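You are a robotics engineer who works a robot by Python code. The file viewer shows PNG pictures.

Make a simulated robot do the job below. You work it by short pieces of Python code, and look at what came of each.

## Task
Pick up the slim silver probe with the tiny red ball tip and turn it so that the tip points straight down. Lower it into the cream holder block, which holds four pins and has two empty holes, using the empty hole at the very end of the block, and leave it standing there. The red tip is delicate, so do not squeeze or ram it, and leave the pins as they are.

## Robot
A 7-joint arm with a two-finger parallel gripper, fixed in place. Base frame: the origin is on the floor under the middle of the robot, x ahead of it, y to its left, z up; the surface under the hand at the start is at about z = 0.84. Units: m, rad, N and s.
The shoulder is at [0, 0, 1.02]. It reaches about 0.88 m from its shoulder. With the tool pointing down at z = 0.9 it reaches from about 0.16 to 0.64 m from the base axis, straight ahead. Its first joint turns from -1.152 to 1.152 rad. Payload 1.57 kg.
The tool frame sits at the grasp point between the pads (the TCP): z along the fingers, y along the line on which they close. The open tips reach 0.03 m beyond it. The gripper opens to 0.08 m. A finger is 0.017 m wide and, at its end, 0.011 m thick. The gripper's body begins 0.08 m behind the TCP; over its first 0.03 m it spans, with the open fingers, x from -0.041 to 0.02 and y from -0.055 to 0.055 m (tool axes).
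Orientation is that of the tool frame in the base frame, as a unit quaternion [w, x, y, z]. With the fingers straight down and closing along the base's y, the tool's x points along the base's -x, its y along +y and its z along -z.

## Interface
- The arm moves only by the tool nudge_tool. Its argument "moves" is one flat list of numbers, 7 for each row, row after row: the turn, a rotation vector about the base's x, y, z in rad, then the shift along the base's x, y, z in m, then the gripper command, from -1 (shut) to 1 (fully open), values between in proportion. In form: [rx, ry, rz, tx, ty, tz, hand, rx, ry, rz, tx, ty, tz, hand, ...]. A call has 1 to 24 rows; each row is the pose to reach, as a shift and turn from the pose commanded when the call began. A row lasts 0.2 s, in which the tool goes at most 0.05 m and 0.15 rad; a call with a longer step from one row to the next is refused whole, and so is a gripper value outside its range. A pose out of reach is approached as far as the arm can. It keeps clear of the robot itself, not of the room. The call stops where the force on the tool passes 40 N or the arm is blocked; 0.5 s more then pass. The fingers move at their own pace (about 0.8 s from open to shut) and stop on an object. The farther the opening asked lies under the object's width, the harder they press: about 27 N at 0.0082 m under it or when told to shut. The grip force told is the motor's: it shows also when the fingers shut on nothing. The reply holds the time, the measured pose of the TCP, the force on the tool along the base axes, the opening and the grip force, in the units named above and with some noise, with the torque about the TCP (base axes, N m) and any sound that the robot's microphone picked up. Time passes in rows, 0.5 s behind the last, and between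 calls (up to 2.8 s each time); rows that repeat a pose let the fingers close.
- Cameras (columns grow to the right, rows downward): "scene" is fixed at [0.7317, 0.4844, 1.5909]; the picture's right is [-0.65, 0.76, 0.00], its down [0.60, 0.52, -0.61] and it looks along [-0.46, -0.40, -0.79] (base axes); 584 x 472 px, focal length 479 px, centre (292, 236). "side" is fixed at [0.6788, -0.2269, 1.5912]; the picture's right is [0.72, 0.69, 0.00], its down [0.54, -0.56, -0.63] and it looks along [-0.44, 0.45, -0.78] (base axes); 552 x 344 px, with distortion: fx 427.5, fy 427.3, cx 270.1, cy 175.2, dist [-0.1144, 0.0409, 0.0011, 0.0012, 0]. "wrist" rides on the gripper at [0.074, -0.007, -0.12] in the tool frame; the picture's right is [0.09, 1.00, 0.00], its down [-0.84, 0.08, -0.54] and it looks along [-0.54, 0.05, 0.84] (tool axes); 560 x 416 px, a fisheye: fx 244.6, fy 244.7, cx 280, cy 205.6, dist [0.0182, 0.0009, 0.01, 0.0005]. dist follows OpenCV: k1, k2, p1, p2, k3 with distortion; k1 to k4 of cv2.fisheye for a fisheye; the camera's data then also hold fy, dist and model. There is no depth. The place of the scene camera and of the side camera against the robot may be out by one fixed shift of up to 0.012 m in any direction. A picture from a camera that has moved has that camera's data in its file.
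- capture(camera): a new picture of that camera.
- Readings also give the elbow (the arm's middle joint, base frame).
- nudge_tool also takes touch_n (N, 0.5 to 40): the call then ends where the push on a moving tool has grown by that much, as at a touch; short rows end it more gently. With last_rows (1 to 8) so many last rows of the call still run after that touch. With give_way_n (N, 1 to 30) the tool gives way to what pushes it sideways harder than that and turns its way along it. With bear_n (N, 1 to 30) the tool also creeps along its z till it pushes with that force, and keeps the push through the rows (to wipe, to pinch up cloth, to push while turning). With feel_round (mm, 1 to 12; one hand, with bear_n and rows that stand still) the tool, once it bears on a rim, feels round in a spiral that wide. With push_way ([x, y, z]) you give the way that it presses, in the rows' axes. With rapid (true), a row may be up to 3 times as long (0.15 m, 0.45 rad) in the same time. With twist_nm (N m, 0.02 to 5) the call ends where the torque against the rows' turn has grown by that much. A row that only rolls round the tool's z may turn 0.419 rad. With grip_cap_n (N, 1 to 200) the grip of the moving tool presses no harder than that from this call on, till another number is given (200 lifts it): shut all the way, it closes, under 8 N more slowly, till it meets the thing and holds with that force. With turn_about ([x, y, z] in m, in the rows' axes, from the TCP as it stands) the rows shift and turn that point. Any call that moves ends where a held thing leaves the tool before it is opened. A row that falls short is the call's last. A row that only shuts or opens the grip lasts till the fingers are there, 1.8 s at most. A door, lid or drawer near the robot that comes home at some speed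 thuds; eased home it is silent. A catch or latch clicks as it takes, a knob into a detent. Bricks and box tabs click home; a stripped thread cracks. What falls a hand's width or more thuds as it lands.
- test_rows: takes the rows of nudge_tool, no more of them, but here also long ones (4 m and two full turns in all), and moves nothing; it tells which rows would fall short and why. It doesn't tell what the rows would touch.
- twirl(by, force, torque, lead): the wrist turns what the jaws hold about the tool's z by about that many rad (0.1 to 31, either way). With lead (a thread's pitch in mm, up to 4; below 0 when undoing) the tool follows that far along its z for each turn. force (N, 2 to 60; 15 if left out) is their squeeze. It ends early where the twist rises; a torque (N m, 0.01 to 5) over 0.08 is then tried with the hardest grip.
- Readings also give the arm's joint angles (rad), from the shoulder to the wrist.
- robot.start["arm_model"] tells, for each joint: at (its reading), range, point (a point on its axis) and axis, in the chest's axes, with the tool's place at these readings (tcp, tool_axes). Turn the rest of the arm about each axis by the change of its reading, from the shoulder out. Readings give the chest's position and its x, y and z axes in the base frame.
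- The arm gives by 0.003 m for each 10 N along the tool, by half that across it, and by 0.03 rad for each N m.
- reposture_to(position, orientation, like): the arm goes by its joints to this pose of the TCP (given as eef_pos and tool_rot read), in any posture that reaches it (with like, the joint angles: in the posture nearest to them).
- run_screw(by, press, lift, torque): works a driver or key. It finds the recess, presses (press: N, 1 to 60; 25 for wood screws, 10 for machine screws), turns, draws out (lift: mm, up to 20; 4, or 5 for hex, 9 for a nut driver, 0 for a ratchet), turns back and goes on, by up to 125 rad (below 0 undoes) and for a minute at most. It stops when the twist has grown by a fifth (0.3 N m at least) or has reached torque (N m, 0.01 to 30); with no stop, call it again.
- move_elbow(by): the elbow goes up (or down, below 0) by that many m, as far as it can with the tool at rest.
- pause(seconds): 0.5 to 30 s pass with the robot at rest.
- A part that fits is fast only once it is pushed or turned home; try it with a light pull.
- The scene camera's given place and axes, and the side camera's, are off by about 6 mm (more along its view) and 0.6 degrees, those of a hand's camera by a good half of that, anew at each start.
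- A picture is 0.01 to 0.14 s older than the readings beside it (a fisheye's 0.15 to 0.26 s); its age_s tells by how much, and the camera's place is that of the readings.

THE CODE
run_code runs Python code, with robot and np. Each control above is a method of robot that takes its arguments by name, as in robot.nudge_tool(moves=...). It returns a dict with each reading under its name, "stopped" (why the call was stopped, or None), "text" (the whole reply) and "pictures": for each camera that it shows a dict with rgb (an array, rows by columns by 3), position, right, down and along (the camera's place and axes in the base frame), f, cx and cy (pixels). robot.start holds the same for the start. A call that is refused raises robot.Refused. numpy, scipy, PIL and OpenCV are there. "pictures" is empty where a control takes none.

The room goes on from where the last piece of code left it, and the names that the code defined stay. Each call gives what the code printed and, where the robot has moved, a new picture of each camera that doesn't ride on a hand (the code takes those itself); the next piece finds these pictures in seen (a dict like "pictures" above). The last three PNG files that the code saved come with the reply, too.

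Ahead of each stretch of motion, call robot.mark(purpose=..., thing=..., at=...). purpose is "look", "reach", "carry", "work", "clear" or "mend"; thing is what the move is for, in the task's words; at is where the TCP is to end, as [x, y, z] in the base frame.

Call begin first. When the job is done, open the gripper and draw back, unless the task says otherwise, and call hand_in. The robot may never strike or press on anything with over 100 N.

Request:
begin()

```text
The code runs in /workdir/runs/start0.
time_s: 0.0
eef_pos: [0.2467, 0.3097, 1.1036]
tool_rot: [0.0, 0.0, 1.0, 0.0]
ft_force: [-0.6, -0.1, -0.7]
wrist_torque: [-0.01, -0.01, -0.03]
gripper_width: 0.0799
grasp_force: 0.0
joint angles: [-0.901, 0.154, 0.133, 1.548, 0.0, 1.307, 0.901]
elbow: [0.0667, 0.0849, 1.3711]
chest position: [-0.0001, -0.0007, 1.0199]
chest axes: [[1.0, 0.0, 0.0], [0.0, 1.0, 0.0], [0.0, 0.0, 1.0]]
at 0 s; pictures: scene, side
```

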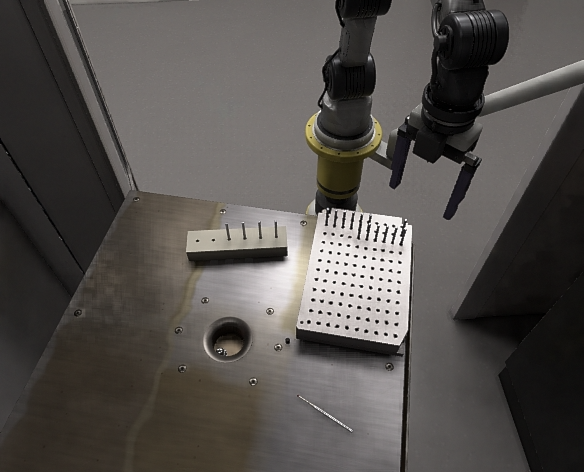

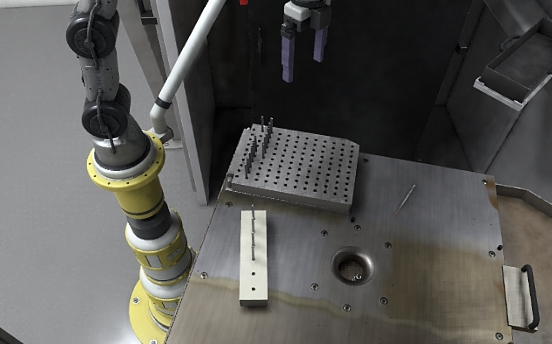

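```python
import cv2, json
from PIL import Image
st=robot.start
for k,v in st.items():
    if k not in('pictures',): print(k,':',v)
for c,p in st['pictures'].items():
    print(c,{k:(v if k!='rgb' else v.shape) for k,v in p.items()})
def crop(p,box,s,name):
    im=p['rgb'] if isinstance(p,dict) else p
    x0,y0,x1,y1=box
    c=cv2.resize(np.ascontiguousarray(im[y0:y1,x0:x1]),None,fx=s,fy=s,interpolation=cv2.INTER_CUBIC)
    Image.fromarray(c).save(name)
P=st['pictures']
crop(P['scene'],(280,380,380,450),10,'a.png')
crop(P['scene'],(175,205,305,275),8,'b.png')
w=robot.capture(camera='wrist')
print(w.keys())
print({k:v for k,v in w['pictures']['wrist'].items() if k!='rgb'})
crop(w['pictures']['wrist'],(0,0,560,416),2,'c.png')
```

```text
stopped : None
text : time_s: 0.0
eef_pos: [0.2467, 0.3097, 1.1036]
tool_rot: [0.0, 0.0, 1.0, 0.0]
ft_force: [-0.6, -0.1, -0.7]
wrist_torque: [-0.01, -0.01, -0.03]
gripper_width: 0.0799
grasp_force: 0.0
joint angles: [-0.901, 0.154, 0.133, 1.548, 0.0, 1.307, 0.901]
elbow: [0.0667, 0.0849, 1.3711]
chest position: [-0.0001, -0.0007, 1.0199]
chest axes: [[1.0, 0.0, 0.0], [0.0, 1.0, 0.0], [0.0, 0.0, 1.0]]
time_s : 0.0
eef_pos : [0.2467, 0.3097, 1.1036]
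tool_rot : [0.0, 0.0, 1.0, 0.0]
ft_force : [-0.6, -0.1, -0.7]
wrist_torque : [-0.01, -0.01, -0.03]
gripper_width : 0.0799
grasp_force : 0.0
joint angles : [-0.901, 0.154, 0.133, 1.548, 0.0, 1.307, 0.901]
elbow : [0.0667, 0.0849, 1.3711]
chest position : [-0.0001, -0.0007, 1.0199]
chest axes : [[1.0, 0.0, 0.0], [0.0, 1.0, 0.0], [0.0, 0.0, 1.0]]
arm_model : {'at': [-0.90007, 0.15324, 0.13247, 1.54793, 0.0, 1.30778, 0.89989], 'range': [[-1.11701, 1.11701], [-1.46608, 2.05949], [-0.45379, 1.65806], [0.03491, 2.56563], [-2.86234, 2.86234], [-2.00713, 2.00713], [-3.00197, 3.00197]], 'point': [[0.0, 0.0, -0.118], [0.0, 0.0, 0.0], [0.0175, 0.0221, 0.1826], [0.067, 0.0844, 0.3519], [0.1274, 0.1606, 0.3554], [0.246, 0.3099, 0.3041], [0.246, 0.3099, 0.2381]], 'axis': [[0.0, 0.0, -1.0], [-0.7833, 0.6216, 0.0], [-0.7833, 0.6216, 0.0], [-0.7833, 0.6216, 0.0], [0.6003, 0.7564, -0.2599], [-0.7833, 0.6216, 0.0], [0.0001, 0.0001, -1.0]], 'slides': [False, False, False, False, False, False, False], 'tcp': [0.246, 0.3099, 0.0831], 'tool_axes': [[-1.0, 0.0, -0.0001], [0.0, 1.0, 0.0001], [0.0001, 0.0001, -1.0]]}
scene {'position': array([0.7317, 0.4844, 1.5909]), 'right': array([-0.6546,  0.7559,  0.    ]), 'down': array([ 0.5976,  0.5175, -0.6125]), 'along': array([-0.463 , -0.401 , -0.7905]), 'f': 478.7, 'cx': 292.0, 'cy': 236.0, 'age_s': 0.09, 'rgb': (472, 584, 3)}
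wrist {'position': array([0.1725, 0.3019, 1.2252]), 'right': array([-9.170e-02,  9.957e-01, -7.000e-04]), 'down': array([0.8369, 0.0775, 0.5419]), 'along': array([ 0.5397,  0.0491, -0.8404]), 'f': 244.6, 'cx': 280.0, 'cy': 205.6, 'fy': 244.7, 'dist': array([0.0182, 0.0009, 0.01  , 0.0005]), 'model': 'fisheye', 'age_s': 0.226, 'rgb': (416, 560, 3)}
side {'position': array([ 0.6788, -0.2269,  1.5912]), 'right': array([0.7201, 0.6938, 0.    ]), 'down': array([ 0.5398, -0.5603, -0.6282]), 'along': array([-0.4358,  0.4524, -0.7781]), 'f': 427.5, 'cx': 270.1, 'cy': 175.2, 'fy': 427.3, 'dist': array([-0.1144,  0.0409,  0.0011,  0.0012,  0.    ]), 'model': 'radial', 'age_s': 0.068, 'rgb': (344, 552, 3)}
dict_keys(['stopped', 'text', 'taken', 'pictures'])
{'position': array([0.1725, 0.3019, 1.2252]), 'right': array([-9.170e-02,  9.957e-01, -7.000e-04]), 'down': array([0.8369, 0.0775, 0.5419]), 'along': array([ 0.5397,  0.0491, -0.8404]), 'f': 244.6, 'cx': 280.0, 'cy': 205.6, 'fy': 244.7, 'dist': array([0.0182, 0.0009, 0.01  , 0.0005]), 'model': 'fisheye', 'age_s': 0.226}
at 0 s; pictures: a.png, b.png, c.png
```

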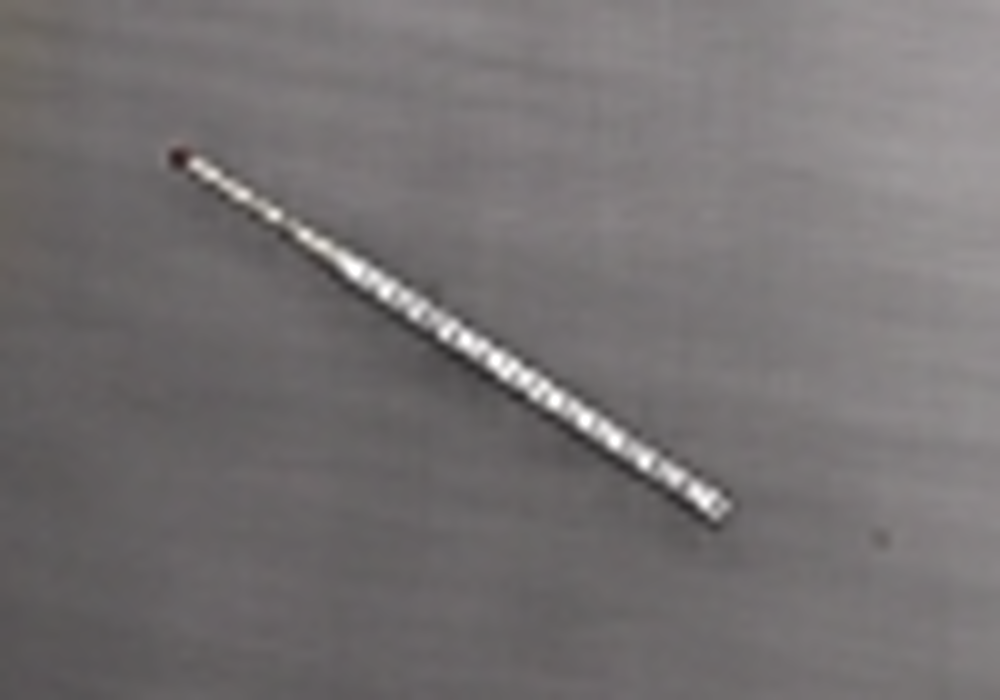

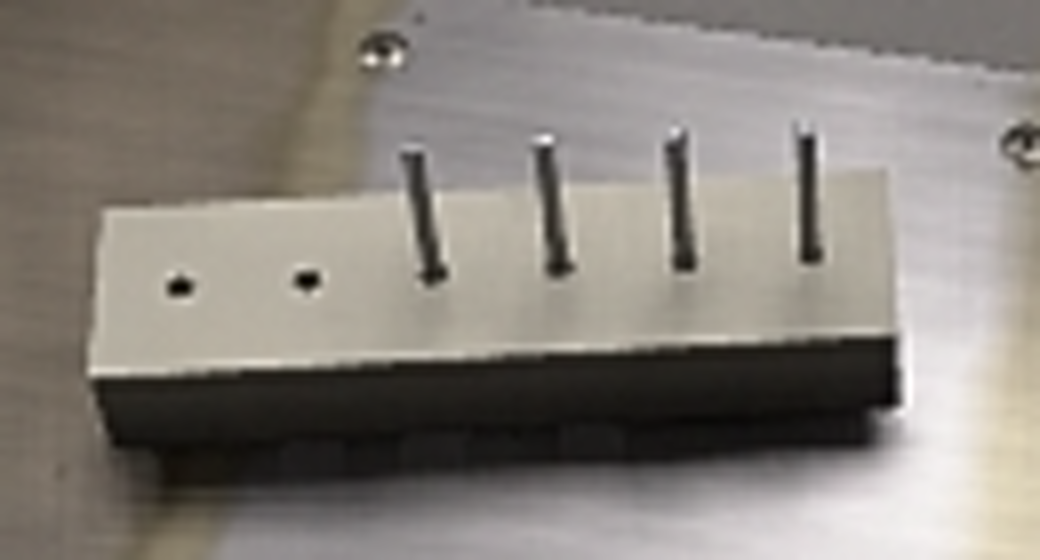

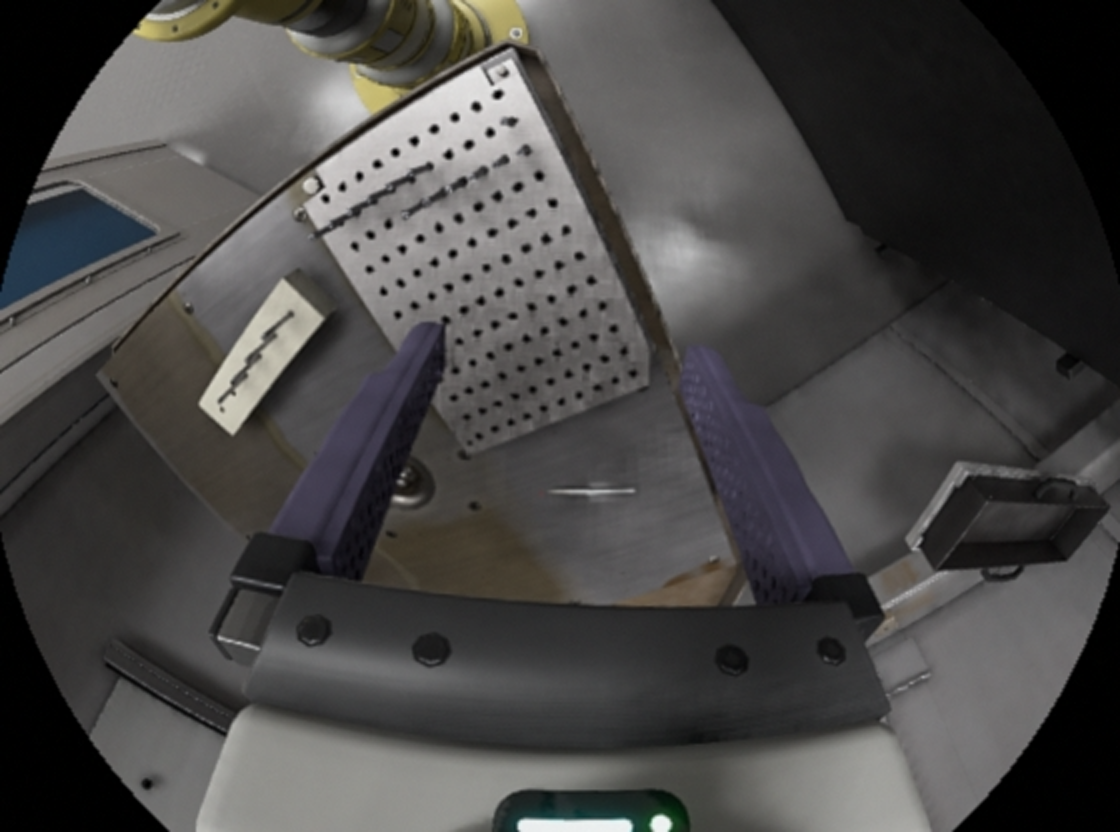

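```python
W0=w['pictures']['wrist']
crop(P['side'],(380,170,430,225),16,'a.png')
crop(P['side'],(225,195,285,315),9,'b.png')
crop(W0,(260,230,330,260),14,'c.png')
```

```text
at 0 s; pictures: a.png, b.png, c.png
```

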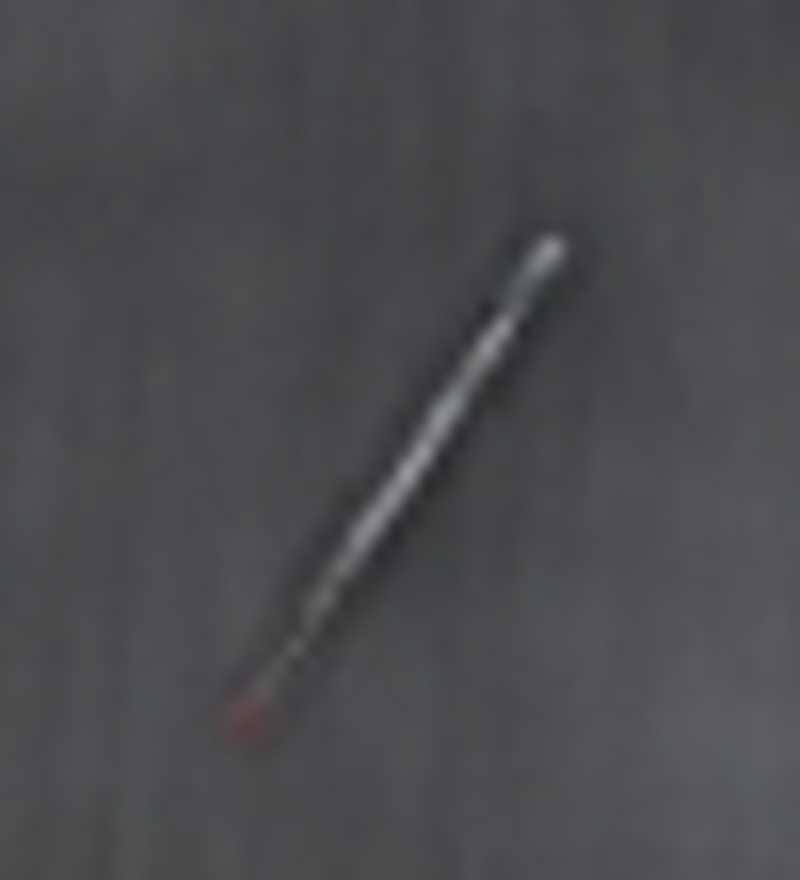

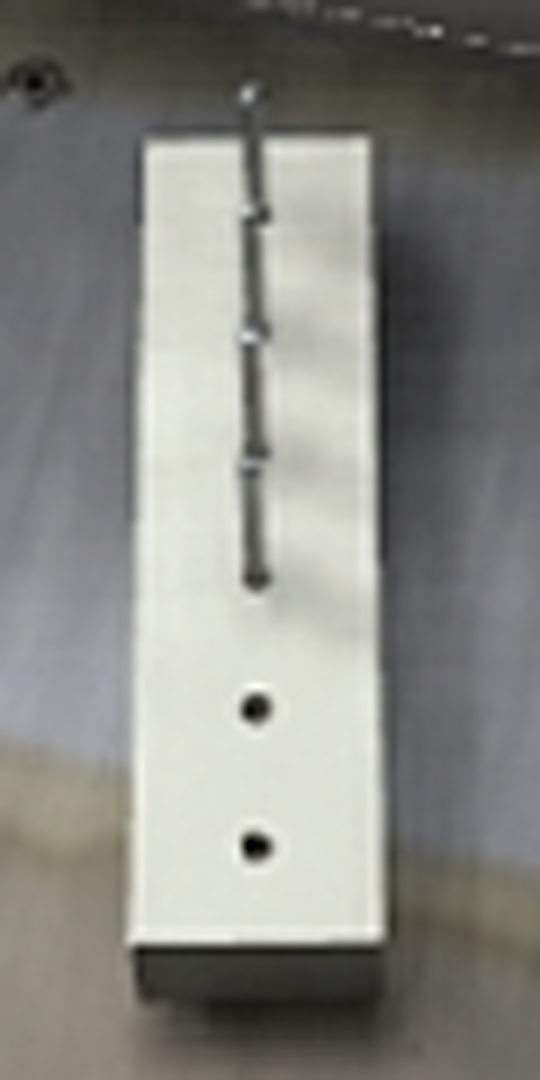

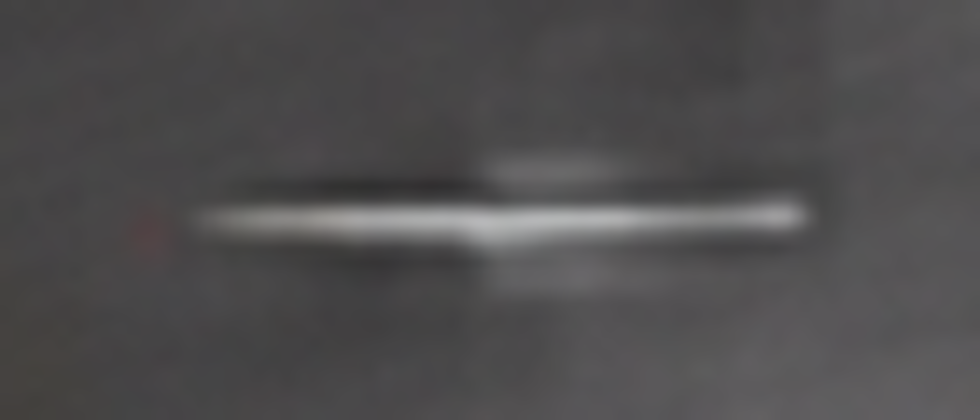

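```python
from scipy.spatial.transform import Rotation as R
from scipy.optimize import least_squares
np.set_printoptions(precision=4,suppress=True,linewidth=160)
def camR(p): 
    M=np.array([p['right'],p['down'],p['along']],float)
    u,s,vt=np.linalg.svd(M); return u@vt
def ray_c(p,uv):
    uv=np.array(uv,float)
    x=(uv[0]-p['cx'])/p['f']; y=(uv[1]-p['cy'])/p.get('fy',p['f'])
    m=p.get('model')
    if m=='fisheye':
        k=p['dist']; td=np.hypot(x,y); t=td
        for i in range(20):
            t=td/(1+k[0]*t**2+k[1]*t**4+k[2]*t**6+k[3]*t**8)
        s=np.sin(t)/max(td,1e-12)
        return np.array([x*s,y*s,np.cos(t)])
    if m=='radial':
        q=cv2.undistortPoints(np.array([[[x,y]]]),np.eye(3),np.array(p['dist'],float))[0,0]
        x,y=q
    d=np.array([x,y,1.]);return d/np.linalg.norm(d)
def ray(p,uv): return np.array(p['position'],float), camR(p).T@ray_c(p,uv)
def proj_c(p,c):
    m=p.get('model')
    if m=='fisheye':
        r=np.hypot(c[0],c[1]); t=np.arctan2(r,c[2]); k=p['dist']
        td=t*(1+k[0]*t**2+k[1]*t**4+k[2]*t**6+k[3]*t**8)
        x,y=c[0]/r*td,c[1]/r*td
    else:
        x,y=c[0]/c[2],c[1]/c[2]
        if m=='radial':
            k1,k2,p1,p2,k3=p['dist']; r2=x*x+y*y; g=1+k1*r2+k2*r2**2+k3*r2**3
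            x,y=x*g+2*p1*x*y+p2*(r2+2*x*x), y*g+p1*(r2+2*y*y)+2*p2*x*y
    return np.array([p['cx']+p['f']*x,p['cy']+p.get('fy',p['f'])*y])
def proj(p,X): return proj_c(p,camR(p)@(np.array(X,float)-p['position']))
def tri(obs):
    A=np.zeros((3,3));b=np.zeros(3)
    rs=[ray(p,uv) for p,uv in obs]
    for o,d in rs:
        M=np.eye(3)-np.outer(d,d);A+=M;b+=M@o
    X=np.linalg.solve(A,b)
    return X,[round(float(np.linalg.norm(np.cross(X-o,d))),4) for o,d in rs]
def onz(p,uv,z):
    o,d=ray(p,uv);return o+d*(z-o[2])/d[2]
def px(box,s,X,Y): return (box[0]+X/s,box[1]+Y/s)
S,D=P['scene'],P['side']
pts={
'tip':[(S,px((280,380),10,180,158)),(D,px((380,170),16,248,718)),(W0,px((260,230),14,150,235))],
'butt':[(S,px((280,380),10,725,513)),(D,px((380,170),16,555,240)),(W0,px((260,230),14,808,215))],
'h1':[(S,px((175,205),8,180,287)),(D,px((225,195),9,256,846))],
'h2':[(S,px((175,205),8,307,280)),(D,px((225,195),9,256,708))],
'h3':[(S,px((175,205),8,432,273)),(D,px((225,195),9,256,578))],
'p3top':[(S,px((175,205),8,412,148)),(D,px((225,195),9,251,463))],
'p6top':[(S,px((175,205),8,804,126)),(D,px((225,195),9,250,93))],
'c1':[(S,px((175,205),8,104,211)),(D,px((225,195),9,130,943))],
'c2':[(S,px((175,205),8,89,378)),(D,px((225,195),9,386,941))],
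'c3':[(S,px((175,205),8,896,334)),(D,px((225,195),9,370,138))],
'c4':[(S,px((175,205),8,886,170)),(D,px((225,195),9,145,141))],
'c2b':[(S,px((175,205),8,112,445)),(D,px((225,195),9,381,1000))],
}
for k,o in pts.items():
    print(k,tri(o[:2]), tri(o) if len(o)>2 else '')
for k in('tip','butt'):
    for p,uv in pts[k]: print(k,onz(p,uv,0.842))
```

```text
tip (array([0.5247, 0.3186, 0.8367]), [0.001, 0.001]) (array([0.5254, 0.3167, 0.839 ]), [0.0024, 0.0012, 0.0025])
butt (array([0.5118, 0.4162, 0.8378]), [0.0012, 0.0012]) (array([0.5125, 0.415 , 0.8395]), [0.0017, 0.0015, 0.0013])
h1 (array([ 0.4319, -0.0148,  0.8609]), [0.0005, 0.0005]) 
h2 (array([0.4105, 0.0066, 0.861 ]), [0.0003, 0.0003]) 
h3 (array([0.3893, 0.0278, 0.861 ]), [0.0002, 0.0002]) 
p3top (array([0.3893, 0.0285, 0.9091]), [0.0001, 0.0001]) 
p6top (array([0.325 , 0.0921, 0.9091]), [0.0003, 0.0003]) 
c1 (array([ 0.4282, -0.0467,  0.86  ]), [0.0006, 0.0006]) 
c2 (array([ 0.4645, -0.011 ,  0.8607]), [0.0009, 0.0009]) 
c3 (array([0.3297, 0.1243, 0.862 ]), [0.0007, 0.0007]) 
c4 (array([0.2926, 0.0886, 0.8604]), [0.0009, 0.0009]) 
c2b (array([ 0.4635, -0.0121,  0.8307]), [0.0012, 0.0012]) 
tip [0.5272 0.3197 0.842 ]
tip [0.5248 0.315  0.842 ]
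tip [0.5235 0.3142 0.842 ]
butt [0.5144 0.4165 0.842 ]
butt [0.5115 0.4129 0.842 ]
butt [0.511  0.4131 0.842 ]
at 0 s; pictures: none, as the robot has not moved
```

```python
def avg(cam,n=8):
    ps=[robot.capture(camera=cam)['pictures'][cam] for i in range(n)]
    p=dict(ps[-1]); 
    st_=np.array([q['rgb'] for q in ps],float)
    p['rgbf']=st_.mean(0); p['rgb']=np.clip(p['rgbf']+.5,0,255).astype(np.uint8); p['sd']=st_.std(0).mean()
    for k in('position','right','down','along'): p[k]=np.mean([q[k] for q in ps],0)
    return p
S0=avg('scene');D0=avg('side');W0=avg('wrist')
print(S0['sd'],D0['sd'],W0['sd'])
def gam(im,g=0.6): return (255*(im/255.)**g).astype(np.uint8)
crop(gam(S0['rgb']),(0,0,584,472),2,'a.png')
crop(gam(D0['rgb']),(0,0,552,344),2,'b.png')
a=cv2.resize(gam(S0['rgb'])[90:230,375:500],None,fx=5,fy=5,interpolation=cv2.INTER_CUBIC)
b=cv2.resize(gam(D0['rgb'])[0:100,265:345],None,fx=7,fy=7,interpolation=cv2.INTER_CUBIC)
c=cv2.resize(gam(W0['rgb'])[150:250,325:395],None,fx=7,fy=7,interpolation=cv2.INTER_CUBIC)
Image.fromarray(np.hstack([a,b,c])).save('c.png')
```

```text
0.6903021034286552 0.7056670656201045 2.6919273337323473
at 0 s; pictures: a.png, b.png, c.png
```

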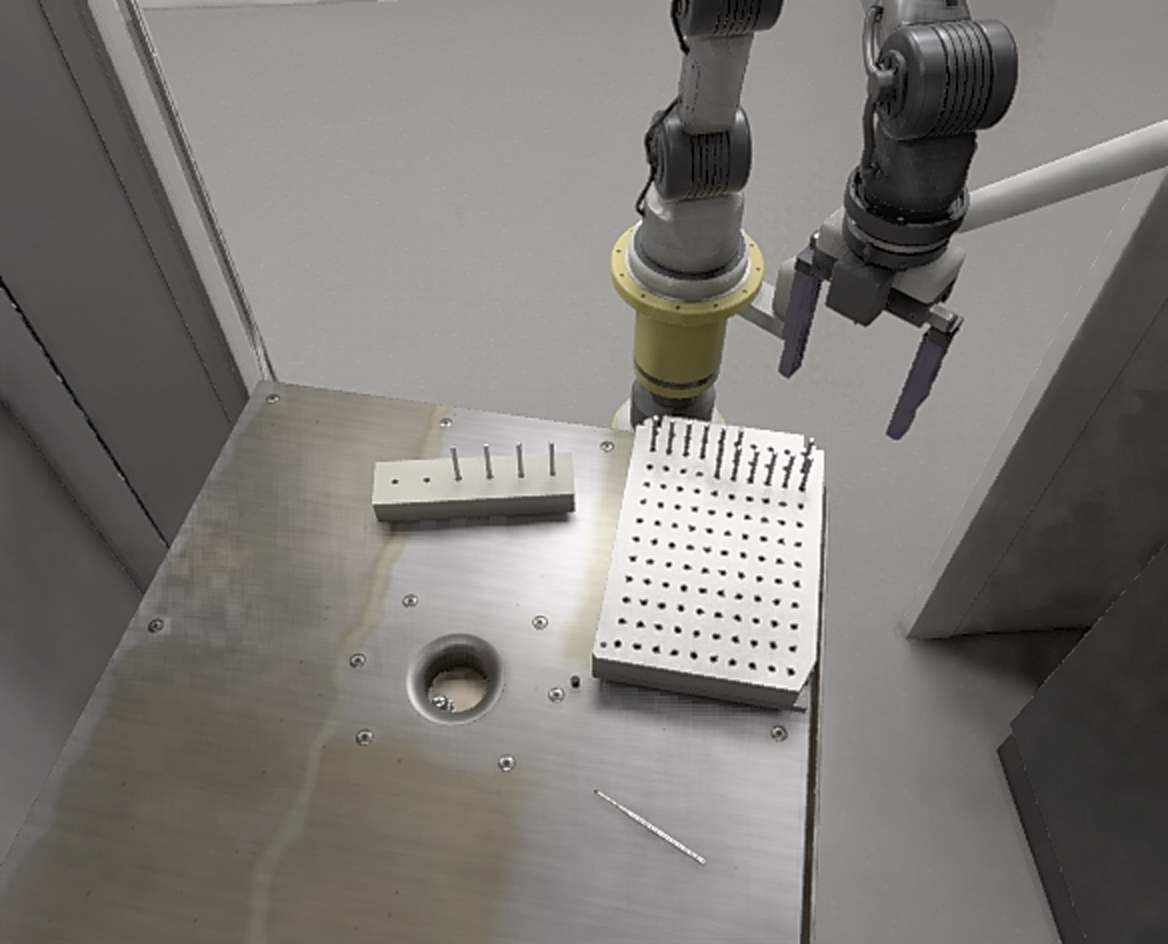

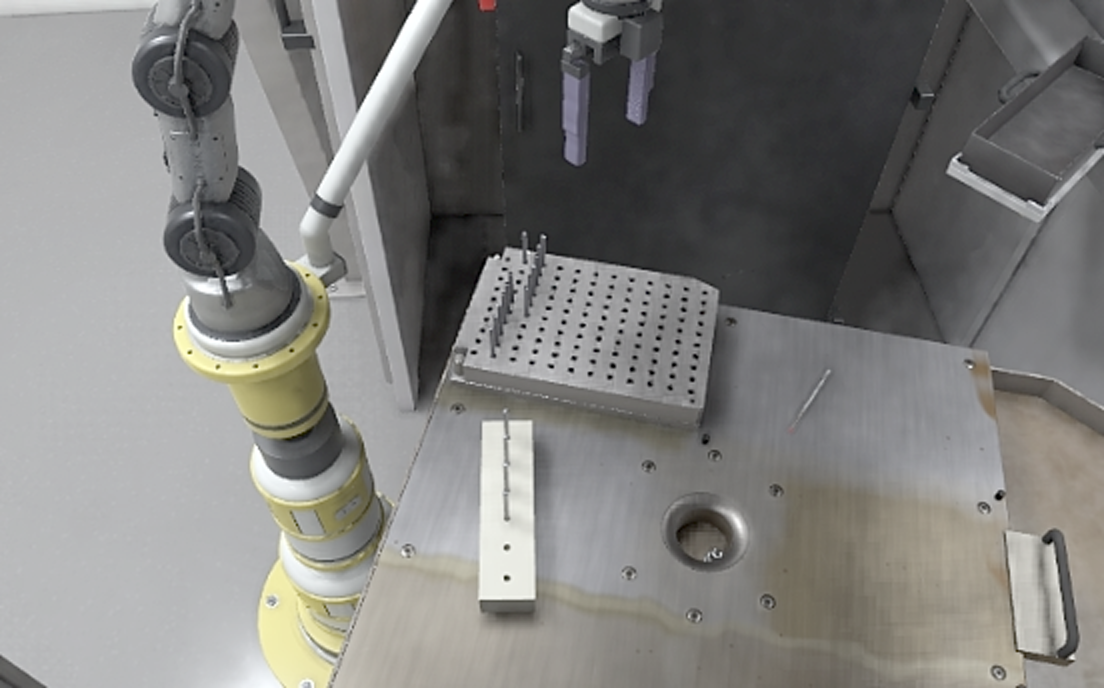

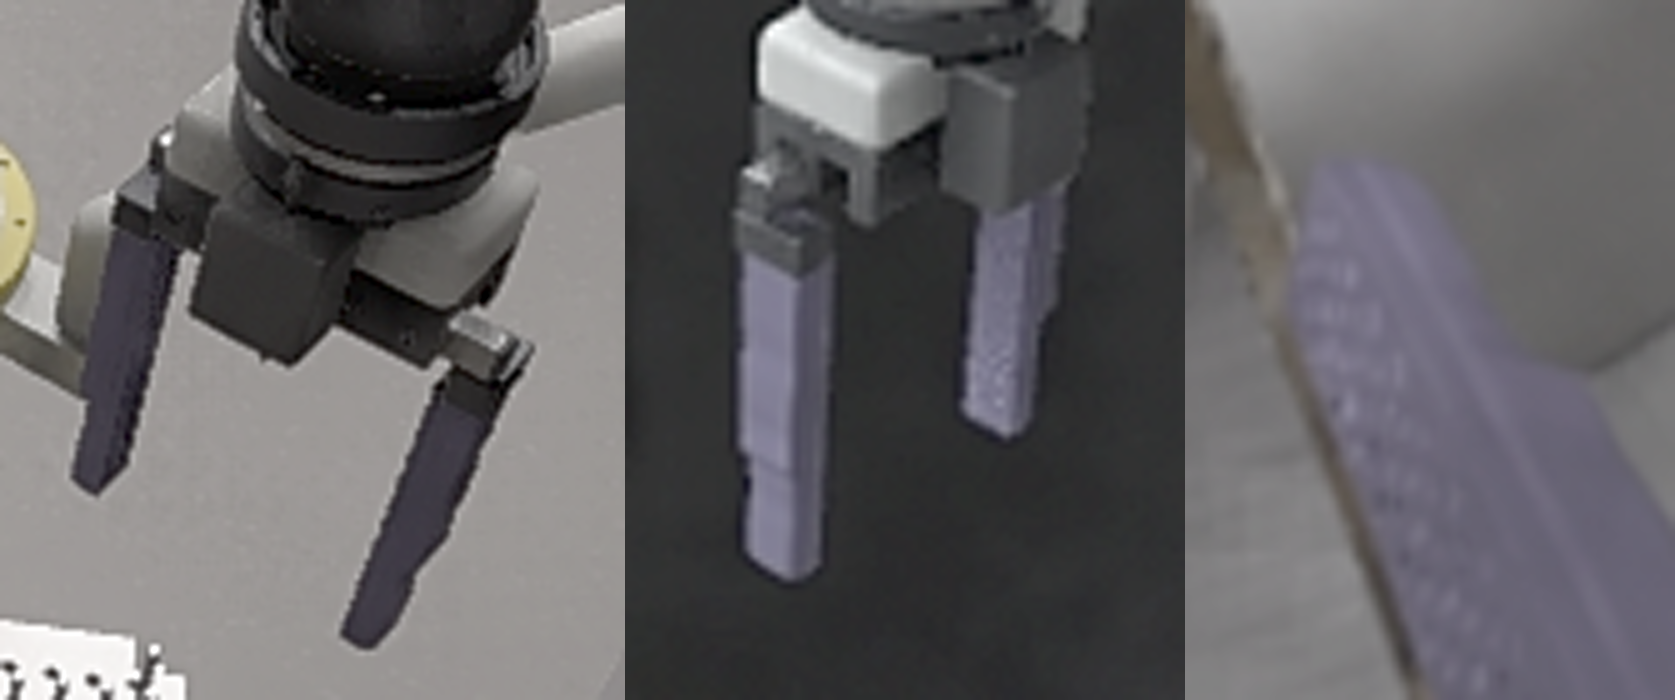

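```python
scr={ # scene(2x), side(2x)
's1':((446,423),(407,551)),'s2':((607,446),(458,408)),'s3':((410,601),(629,573)),'s4':((540,622),(649,466)),
's5':((357,661),(694,616)),'s6':((556,694),(714,456)),'s7':((364,738),(767,602)),'s8':((506,763),(776,490)),'s9':((779,733),(731,321))}
for k,(a,b) in scr.items():
    print(k,tri([(S0,np.array(a)/2),(D0,np.array(b)/2)]))
for n,uv in dict(c1=(264,380),e1=(140,600),e2=(0,890),e3=(812,720),e4=(803,940),e5=(620,430)).items():
    print(n,onz(S0,np.array(uv)/2,0.835))
for n,uv in dict(c1=(988,353),e1=(1025,680),e2=(335,688),e3=(450,385)).items():
    print(n,onz(D0,np.array(uv)/2,0.835))
print('plate',tri([(S0,(593/2,653/2)),(D0,(703/2,408/2))]))
print('plate pin top',tri([(S0,(657/2,418/2)),(D0,(492/2,325/2))]))
# door frame on the left: floor line
for n,uv in dict(a=(170,550),b=(0,270),c=(264,380),d=(120,0)).items():
    print(n,[onz(S0,np.array(uv)/2,z) for z in(0,0.835,1.2)])
# finger tips
for y in(-0.04,-0.051,0.04,0.051):
  for x in(-0.0085,0.0085):
    X=np.array([0.2467+x,0.3097+y,1.1036-0.03])
    a=proj(S0,X);b=proj(D0,X);c=proj(W0,X)
    print(x,y,(a-[375,90])*5,(b-[265,0])*7+[625,0],(c-[325,150])*7+[1185,0])
```

```text
s1 (array([ 0.3318, -0.0536,  0.8293]), [0.0006, 0.0006])
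s2 (array([0.2454, 0.0949, 0.8316]), [0.0005, 0.0005])
s3 (array([0.5027, 0.0772, 0.8323]), [0.0, 0.0])
s4 (array([0.4414, 0.1813, 0.8332]), [0.0003, 0.0003])
s5 (array([0.5738, 0.0862, 0.8318]), [0.0002, 0.0002])
s6 (array([0.4829, 0.2379, 0.8325]), [0.0005, 0.0005])
s7 (array([0.6158, 0.1439, 0.8319]), [0.0001, 0.0001])
s8 (array([0.5542, 0.2479, 0.8343]), [0.0008, 0.0008])
s9 (array([0.3872, 0.4007, 0.8339]), [0.0017, 0.0017])
c1 [ 0.4201 -0.2423  0.835 ]
e1 [ 0.6628 -0.1069  0.835 ]
e2 [0.8726 0.0298 0.835 ]
e3 [0.3621 0.4152 0.835 ]
e4 [0.5093 0.5017 0.835 ]
e5 [0.2231 0.0931 0.835 ]
c1 [0.6338 0.5727 0.835 ]
e1 [0.8324 0.2408 0.835 ]
e2 [ 0.3895 -0.1864  0.835 ]
e3 [0.2176 0.1085 0.835 ]
plate (array([0.4504, 0.2506, 0.8751]), [0.0, 0.0])
plate pin top (array([0.2444, 0.1531, 0.9192]), [0.0013, 0.0013])
a [array([ 0.4833, -0.8137,  0.    ]), array([ 0.6137, -0.1324,  0.835 ]), array([0.6707, 0.1655, 1.2   ])]
b [array([ 0.2752, -1.8524,  0.    ]), array([ 0.5148, -0.6259,  0.835 ]), array([ 0.6195, -0.0898,  1.2   ])]
c [array([ 0.0759, -1.045 , -0.    ]), array([ 0.4201, -0.2423,  0.835 ]), array([0.5706, 0.1086, 1.2   ])]
d [array([-0.7022, -2.8453,  0.    ]), array([ 0.0504, -1.0977,  0.835 ]), array([ 0.3794, -0.3337,  1.2   ])]
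-0.0085 -0.04 [116.8868 435.0259] [759.722  534.1559] [477.5798  82.5614]
0.0085 -0.04 [ 85.5145 465.7586] [805.4865 561.1544] [480.3222 236.9729]
-0.0085 -0.051 [ 86.3213 418.096 ] [732.484  552.1552] [368.4475  76.2727]
0.0085 -0.051 [ 54.807  448.4553] [778.2886 579.4895] [375.9943 229.7395]
-0.0085 0.04 [350.9128 564.6508] [947.5664 410.5073] [1291.0775  152.0113]
0.0085 0.04 [320.7629 598.3182] [992.9007 435.2555] [1257.2234  299.9636]
-0.0085 0.051 [384.8004 583.4208] [972.0455 394.4551] [1394.552   163.7119]
0.0085 0.051 [354.8475 617.5245] [1017.304   418.9184] [1356.7943  309.2017]
at 0 s; pictures: none, as the robot has not moved
```

```python
am=st['arm_model']; CH=np.array(st['chest position'])
Q0=np.array(am['at']);AX=np.array(am['axis']);AX/=np.linalg.norm(AX,axis=1)[:,None];PT=np.array(am['point']);RNG=np.array(am['range'])
def fk(q,allp=False):
    Rm=np.eye(3);t=np.zeros(3);ps=[]
    for i in range(7):
        ps.append(Rm@PT[i]+t+CH)
        Ri=R.from_rotvec(AX[i]*(q[i]-Q0[i])).as_matrix()
        t=t+Rm@(PT[i]-Ri@PT[i]);Rm=Rm@Ri
    p=Rm@np.array(am['tcp'])+t+CH; M=Rm@np.array(am['tool_axes']).T
    return (p,M,np.array(ps)) if allp else (p,M)
def ik(p,M,q0,w=0.002):
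    def f(q):
        a,b=fk(q); return np.r_[a-p,0.2*R.from_matrix(b@M.T).as_rotvec(),w*(q-q0)]
    r=least_squares(f,np.clip(q0,RNG[:,0]+1e-3,RNG[:,1]-1e-3),bounds=(RNG[:,0],RNG[:,1]));return r.x,np.linalg.norm(r.fun[:6])
def quatM(q): return R.from_quat([q[1],q[2],q[3],q[0]]).as_matrix()
def Mxz(x,z):
    z=np.array(z,float);z/=np.linalg.norm(z);x=np.array(x,float);x-=z*(x@z);x/=np.linalg.norm(x)
    return np.array([x,np.cross(z,x),z]).T
cmd_p=np.array(st['eef_pos']);cmd_M=quatM(st['tool_rot'])
def row(p,M,h,p0=None,M0=None):
    p0=cmd_p if p0 is None else p0;M0=cmd_M if M0 is None else M0
    return list(R.from_matrix(M@M0.T).as_rotvec())+list(np.array(p)-p0)+[h]
tip=np.array([0.5254,0.3167,0.837]);butt=np.array([0.5125,0.415,0.837]);u=(butt-tip)/np.linalg.norm(butt-tip)
Mg=Mxz(u,[0,0,-1])
for s in(0.05,0.06,0.07,0.08):
    g=tip+u*s;g[2]=0.865
    print(s,g,np.hypot(*g[:2]),ik(g,Mg,Q0))
    print(robot.test_rows(moves=[float(x) for x in row(g,Mg,0)])['text'])
H=np.array([0.432,-0.015,0.861])
for az in(20,30,45,60):
    z=np.array([np.cos(np.radians(az)),np.sin(np.radians(az)),0]);Mf=Mxz([0,0,1],z)
    p=H+[0,0,0.03]-0.027*z
    for q0 in([0.5,0.5,0.8,1.5,-2,1.5,0],[0.5,0.5,0.8,1.5,2,1.5,0],[0.5,0.5,0.8,1.5,-1,-1.5,2.8],[0.5,0.5,0.8,1.5,1,-1.5,2.8]):
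        q,e=ik(p,Mf,np.array(q0,float));print(az,q,round(e,4),fk(q,True)[2][5])
```

```text
0.05 [0.5189 0.3663 0.865 ] 0.6351445194065523 (array([-0.6156,  1.1489,  0.0092,  0.7092,  0.0001,  1.2739,  2.0556]), np.float64(9.035513557583035e-05))
every row is in reach
0.06 [0.5176 0.3762 0.865 ] 0.63986050248364 (array([-0.6294,  1.1822, -0.0087,  0.6645,  0.0001,  1.3032,  2.0694]), np.float64(0.00010519309621936617))
every row is in reach
0.07 [0.5163 0.3861 0.865 ] 0.6446971108552079 (array([-0.643 ,  1.2201, -0.0288,  0.6127,  0.0001,  1.337 ,  2.083 ]), np.float64(0.000127127521018679))
every row is in reach
0.08 [0.515 0.396 0.865] 0.6496516503877199 (array([-0.6564,  1.2651, -0.0521,  0.5503,  0.0001,  1.3777,  2.0964]), np.float64(0.0001637220951336271))
every row is in reach
20 [-0.1835  0.546   0.9408  2.1062 -2.8623  2.0071  0.1206] 0.0937 [0.1784 0.0325 0.8909]
20 [ 0.4624  0.3876  1.0839  1.8856  2.3183  1.7186 -0.1575] 0.0 [ 0.199  -0.0999  0.891 ]
20 [ 0.462   0.4267  1.034   1.9202 -0.8256 -1.7348  2.9663] 0.0 [ 0.199  -0.0999  0.891 ]
20 [ 0.4616  0.3901  1.0806  1.8886 -0.8224 -1.7202  2.9825] 0.0001 [ 0.199  -0.0998  0.891 ]
30 [-0.2104  0.5357  0.9563  2.101  -2.8623  2.0071  0.1206] 0.1269 [0.1758 0.037  0.8909]
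30 [ 0.5669  0.4232  1.0239  1.8103  2.0482  1.6243 -0.1029] 0.0 [ 0.2172 -0.139   0.891 ]
30 [ 0.5667  0.4939  0.9246  1.88   -1.0954 -1.6431  3.002 ] 0.0 [ 0.2172 -0.139   0.891 ]
30 [ 0.5665  0.4936  0.925   1.88   -1.0949 -1.6432  3.002 ] 0.0001 [ 0.2172 -0.1389  0.891 ]
45 [-0.2521  0.5221  0.9768  2.0941 -2.8623  2.0071  0.1206] 0.1765 [0.1719 0.0437 0.8909]
45 [0.6362 0.5091 0.9159 1.6698 1.7197 1.5639 0.0462] 0.0 [ 0.2566 -0.1904  0.891 ]
45 [ 0.6362  0.9802  0.1127  2.1883 -1.4222 -1.5921  3.002 ] 0.0004 [ 0.2563 -0.1901  0.8908]
45 [ 0.6361  0.9794  0.1142  2.1876 -1.4218 -1.5921  3.002 ] 0.0004 [ 0.2563 -0.1901  0.8908]
60 [-0.2961  0.5088  0.9966  2.0876 -2.8623  2.0071  0.1206] 0.2256 [0.1676 0.0506 0.8909]
60 [0.6392 0.6201 0.8053 1.5025 1.4578 1.5953 0.2122] 0.0 [ 0.308  -0.2298  0.891 ]
60 [ 0.6424  1.1514 -0.1488  2.1834 -1.6212 -1.5969  3.002 ] 0.0281 [ 0.2847 -0.2138  0.8791]
60 [ 0.6424  1.1514 -0.1488  2.1835 -1.621  -1.5969  3.002 ] 0.0281 [ 0.2847 -0.2138  0.8791]
at 0 s; pictures: scene, side
```

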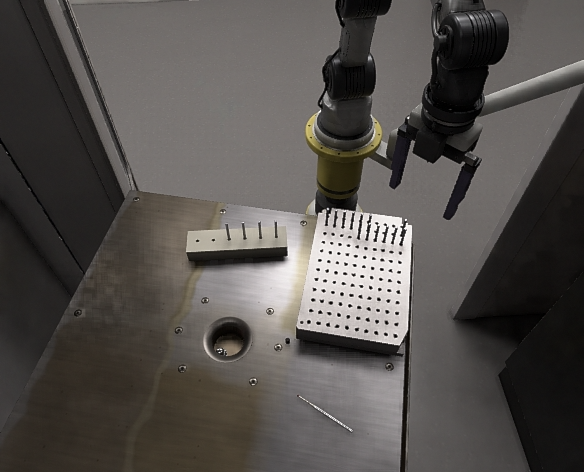

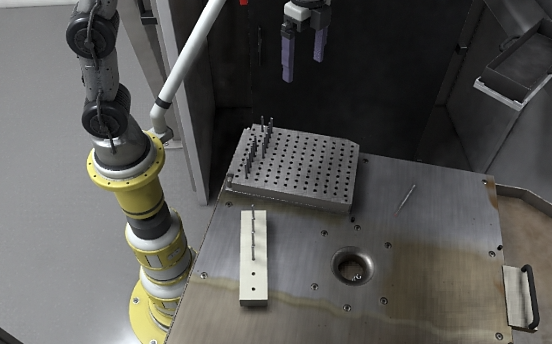

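```python
hand=1.0; log=[]; shots=[]
def hv(wd): return -1+2*wd/0.08
def rd(r):
    print('t',r['time_s'],'p',r['eef_pos'],'q',r['tool_rot'],'F',r['ft_force'],'T',r['wrist_torque'],'w',r['gripper_width'],r['grasp_force'],'J',r['joint angles'],'stopped',r['stopped'])
    log.append(r)
def ease(t): return t*t*(3-2*t)
def lin(p1,M1,h1,n,e=ease):
    rv=R.from_matrix(M1@cmd_M.T).as_rotvec()
    return [(cmd_p+(np.array(p1)-cmd_p)*e(i/n),R.from_rotvec(rv*e(i/n)).as_matrix()@cmd_M,hand+(h1-hand)*e(i/n)) for i in range(1,n+1)]
def flat(poses): return [float(x) for p,M,h in poses for x in row(p,M,h)]
def go(poses,**k):
    global cmd_p,cmd_M,hand
    r=robot.nudge_tool(moves=flat(poses),**k)
    cmd_p,cmd_M,hand=np.array(poses[-1][0]),poses[-1][1],poses[-1][2]
    rd(r);return r
def shot(r,cams=('wrist','scene','side'),n=8):
    s={c:avg(c,n) for c in cams}; s['p']=np.array(r['eef_pos']);s['M']=quatM(r['tool_rot']);s['w']=r['gripper_width'];shots.append(s);return s
shots.append(dict(wrist=W0,scene=S0,side=D0,p=np.array(st['eef_pos']),M=quatM(st['tool_rot']),w=0.08))
pre=np.array([0.508,0.383,0.915])
poses=lin(pre,Mg,hv(0.032),16)
print(robot.test_rows(moves=flat(poses))['text'])
robot.mark(purpose='reach',thing='silver probe',at=[0.516,0.388,0.865])
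r=go(poses)
print(r['text'])
s1=shot(r)
crop(gam(s1['wrist']['rgb'],0.8),(0,0,560,416),2,'a.png')
```

```text
every row is in reach
t 3.9 p [0.5073, 0.3829, 0.9139] q [0.0, 0.659, 0.752, -0.002] F [0.2, 0.2, -0.2] T [0.01, 0.02, 0.01] w 0.0322 0.1 J [-0.648, 1.127, -0.01, 0.618, -0.002, 1.408, 2.086] stopped None
time_s: 3.9
eef_pos: [0.5073, 0.3829, 0.9139]
tool_rot: [0.0, 0.659, 0.752, -0.002]
ft_force: [0.2, 0.2, -0.2]
wrist_torque: [0.01, 0.02, 0.01]
gripper_width: 0.0322
grasp_force: 0.1
joint angles: [-0.648, 1.127, -0.01, 0.618, -0.002, 1.408, 2.086]
elbow: [0.2738, 0.2062, 1.156]
joints allow a turn about the tool's z of: [0.873, -5.061]
chest position: [-0.0001, -0.0007, 1.0199]
chest axes: [[1.0, 0.0, 0.0], [0.0, 1.0, 0.0], [0.0, 0.0, 1.0]]
at 4 s; pictures: scene, side, a.png
```

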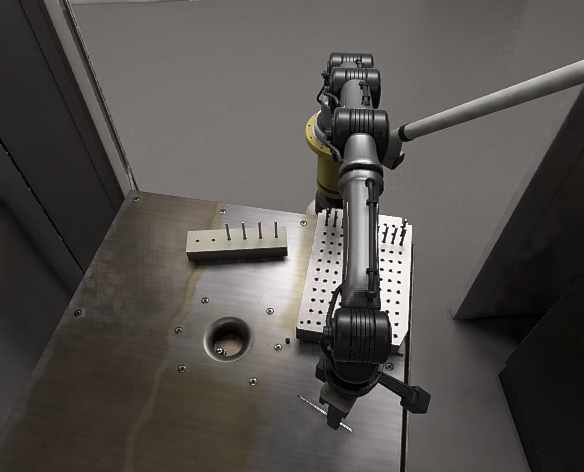

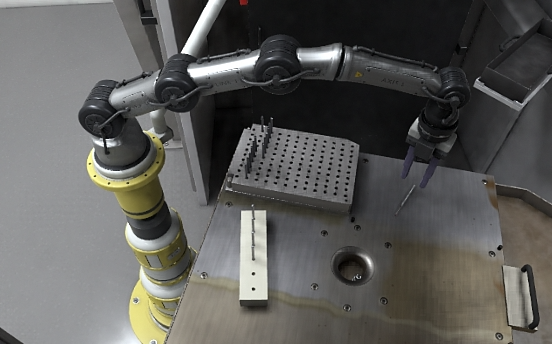

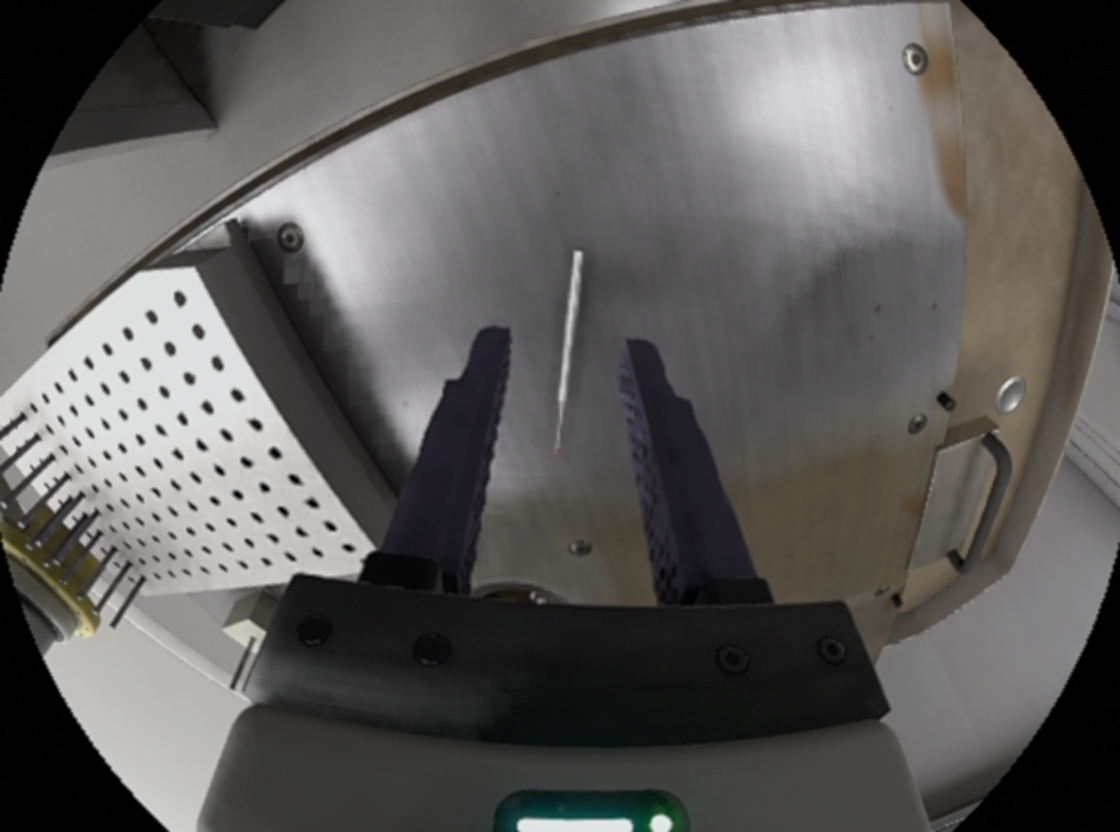

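```python
W1=s1['wrist']
crop(gam(W1['rgb'],0.7),(225,115,345,235),9,'a.png')
crop(gam(s1['side']['rgb'],0.7),(385,140,455,225),12,'b.png')
crop(gam(W0['rgb'],0.8),(90,20,370,300),4,'c.png')
for s in shots:
    p=s['wrist'];print(s['M'].T@(p['position']-s['p']),camR(p)@s['M'])
```

```text
[ 0.0742 -0.0078 -0.1216] [[ 0.0917  0.9958  0.0007]
 [-0.8369  0.0775 -0.5419]
 [-0.5397  0.0491  0.8404]]
[ 0.0719 -0.0065 -0.1218] [[ 0.094   0.9956 -0.0019]
 [-0.837   0.078  -0.5416]
 [-0.539   0.0525  0.8407]]
at 4 s; pictures: a.png, b.png, c.png
```

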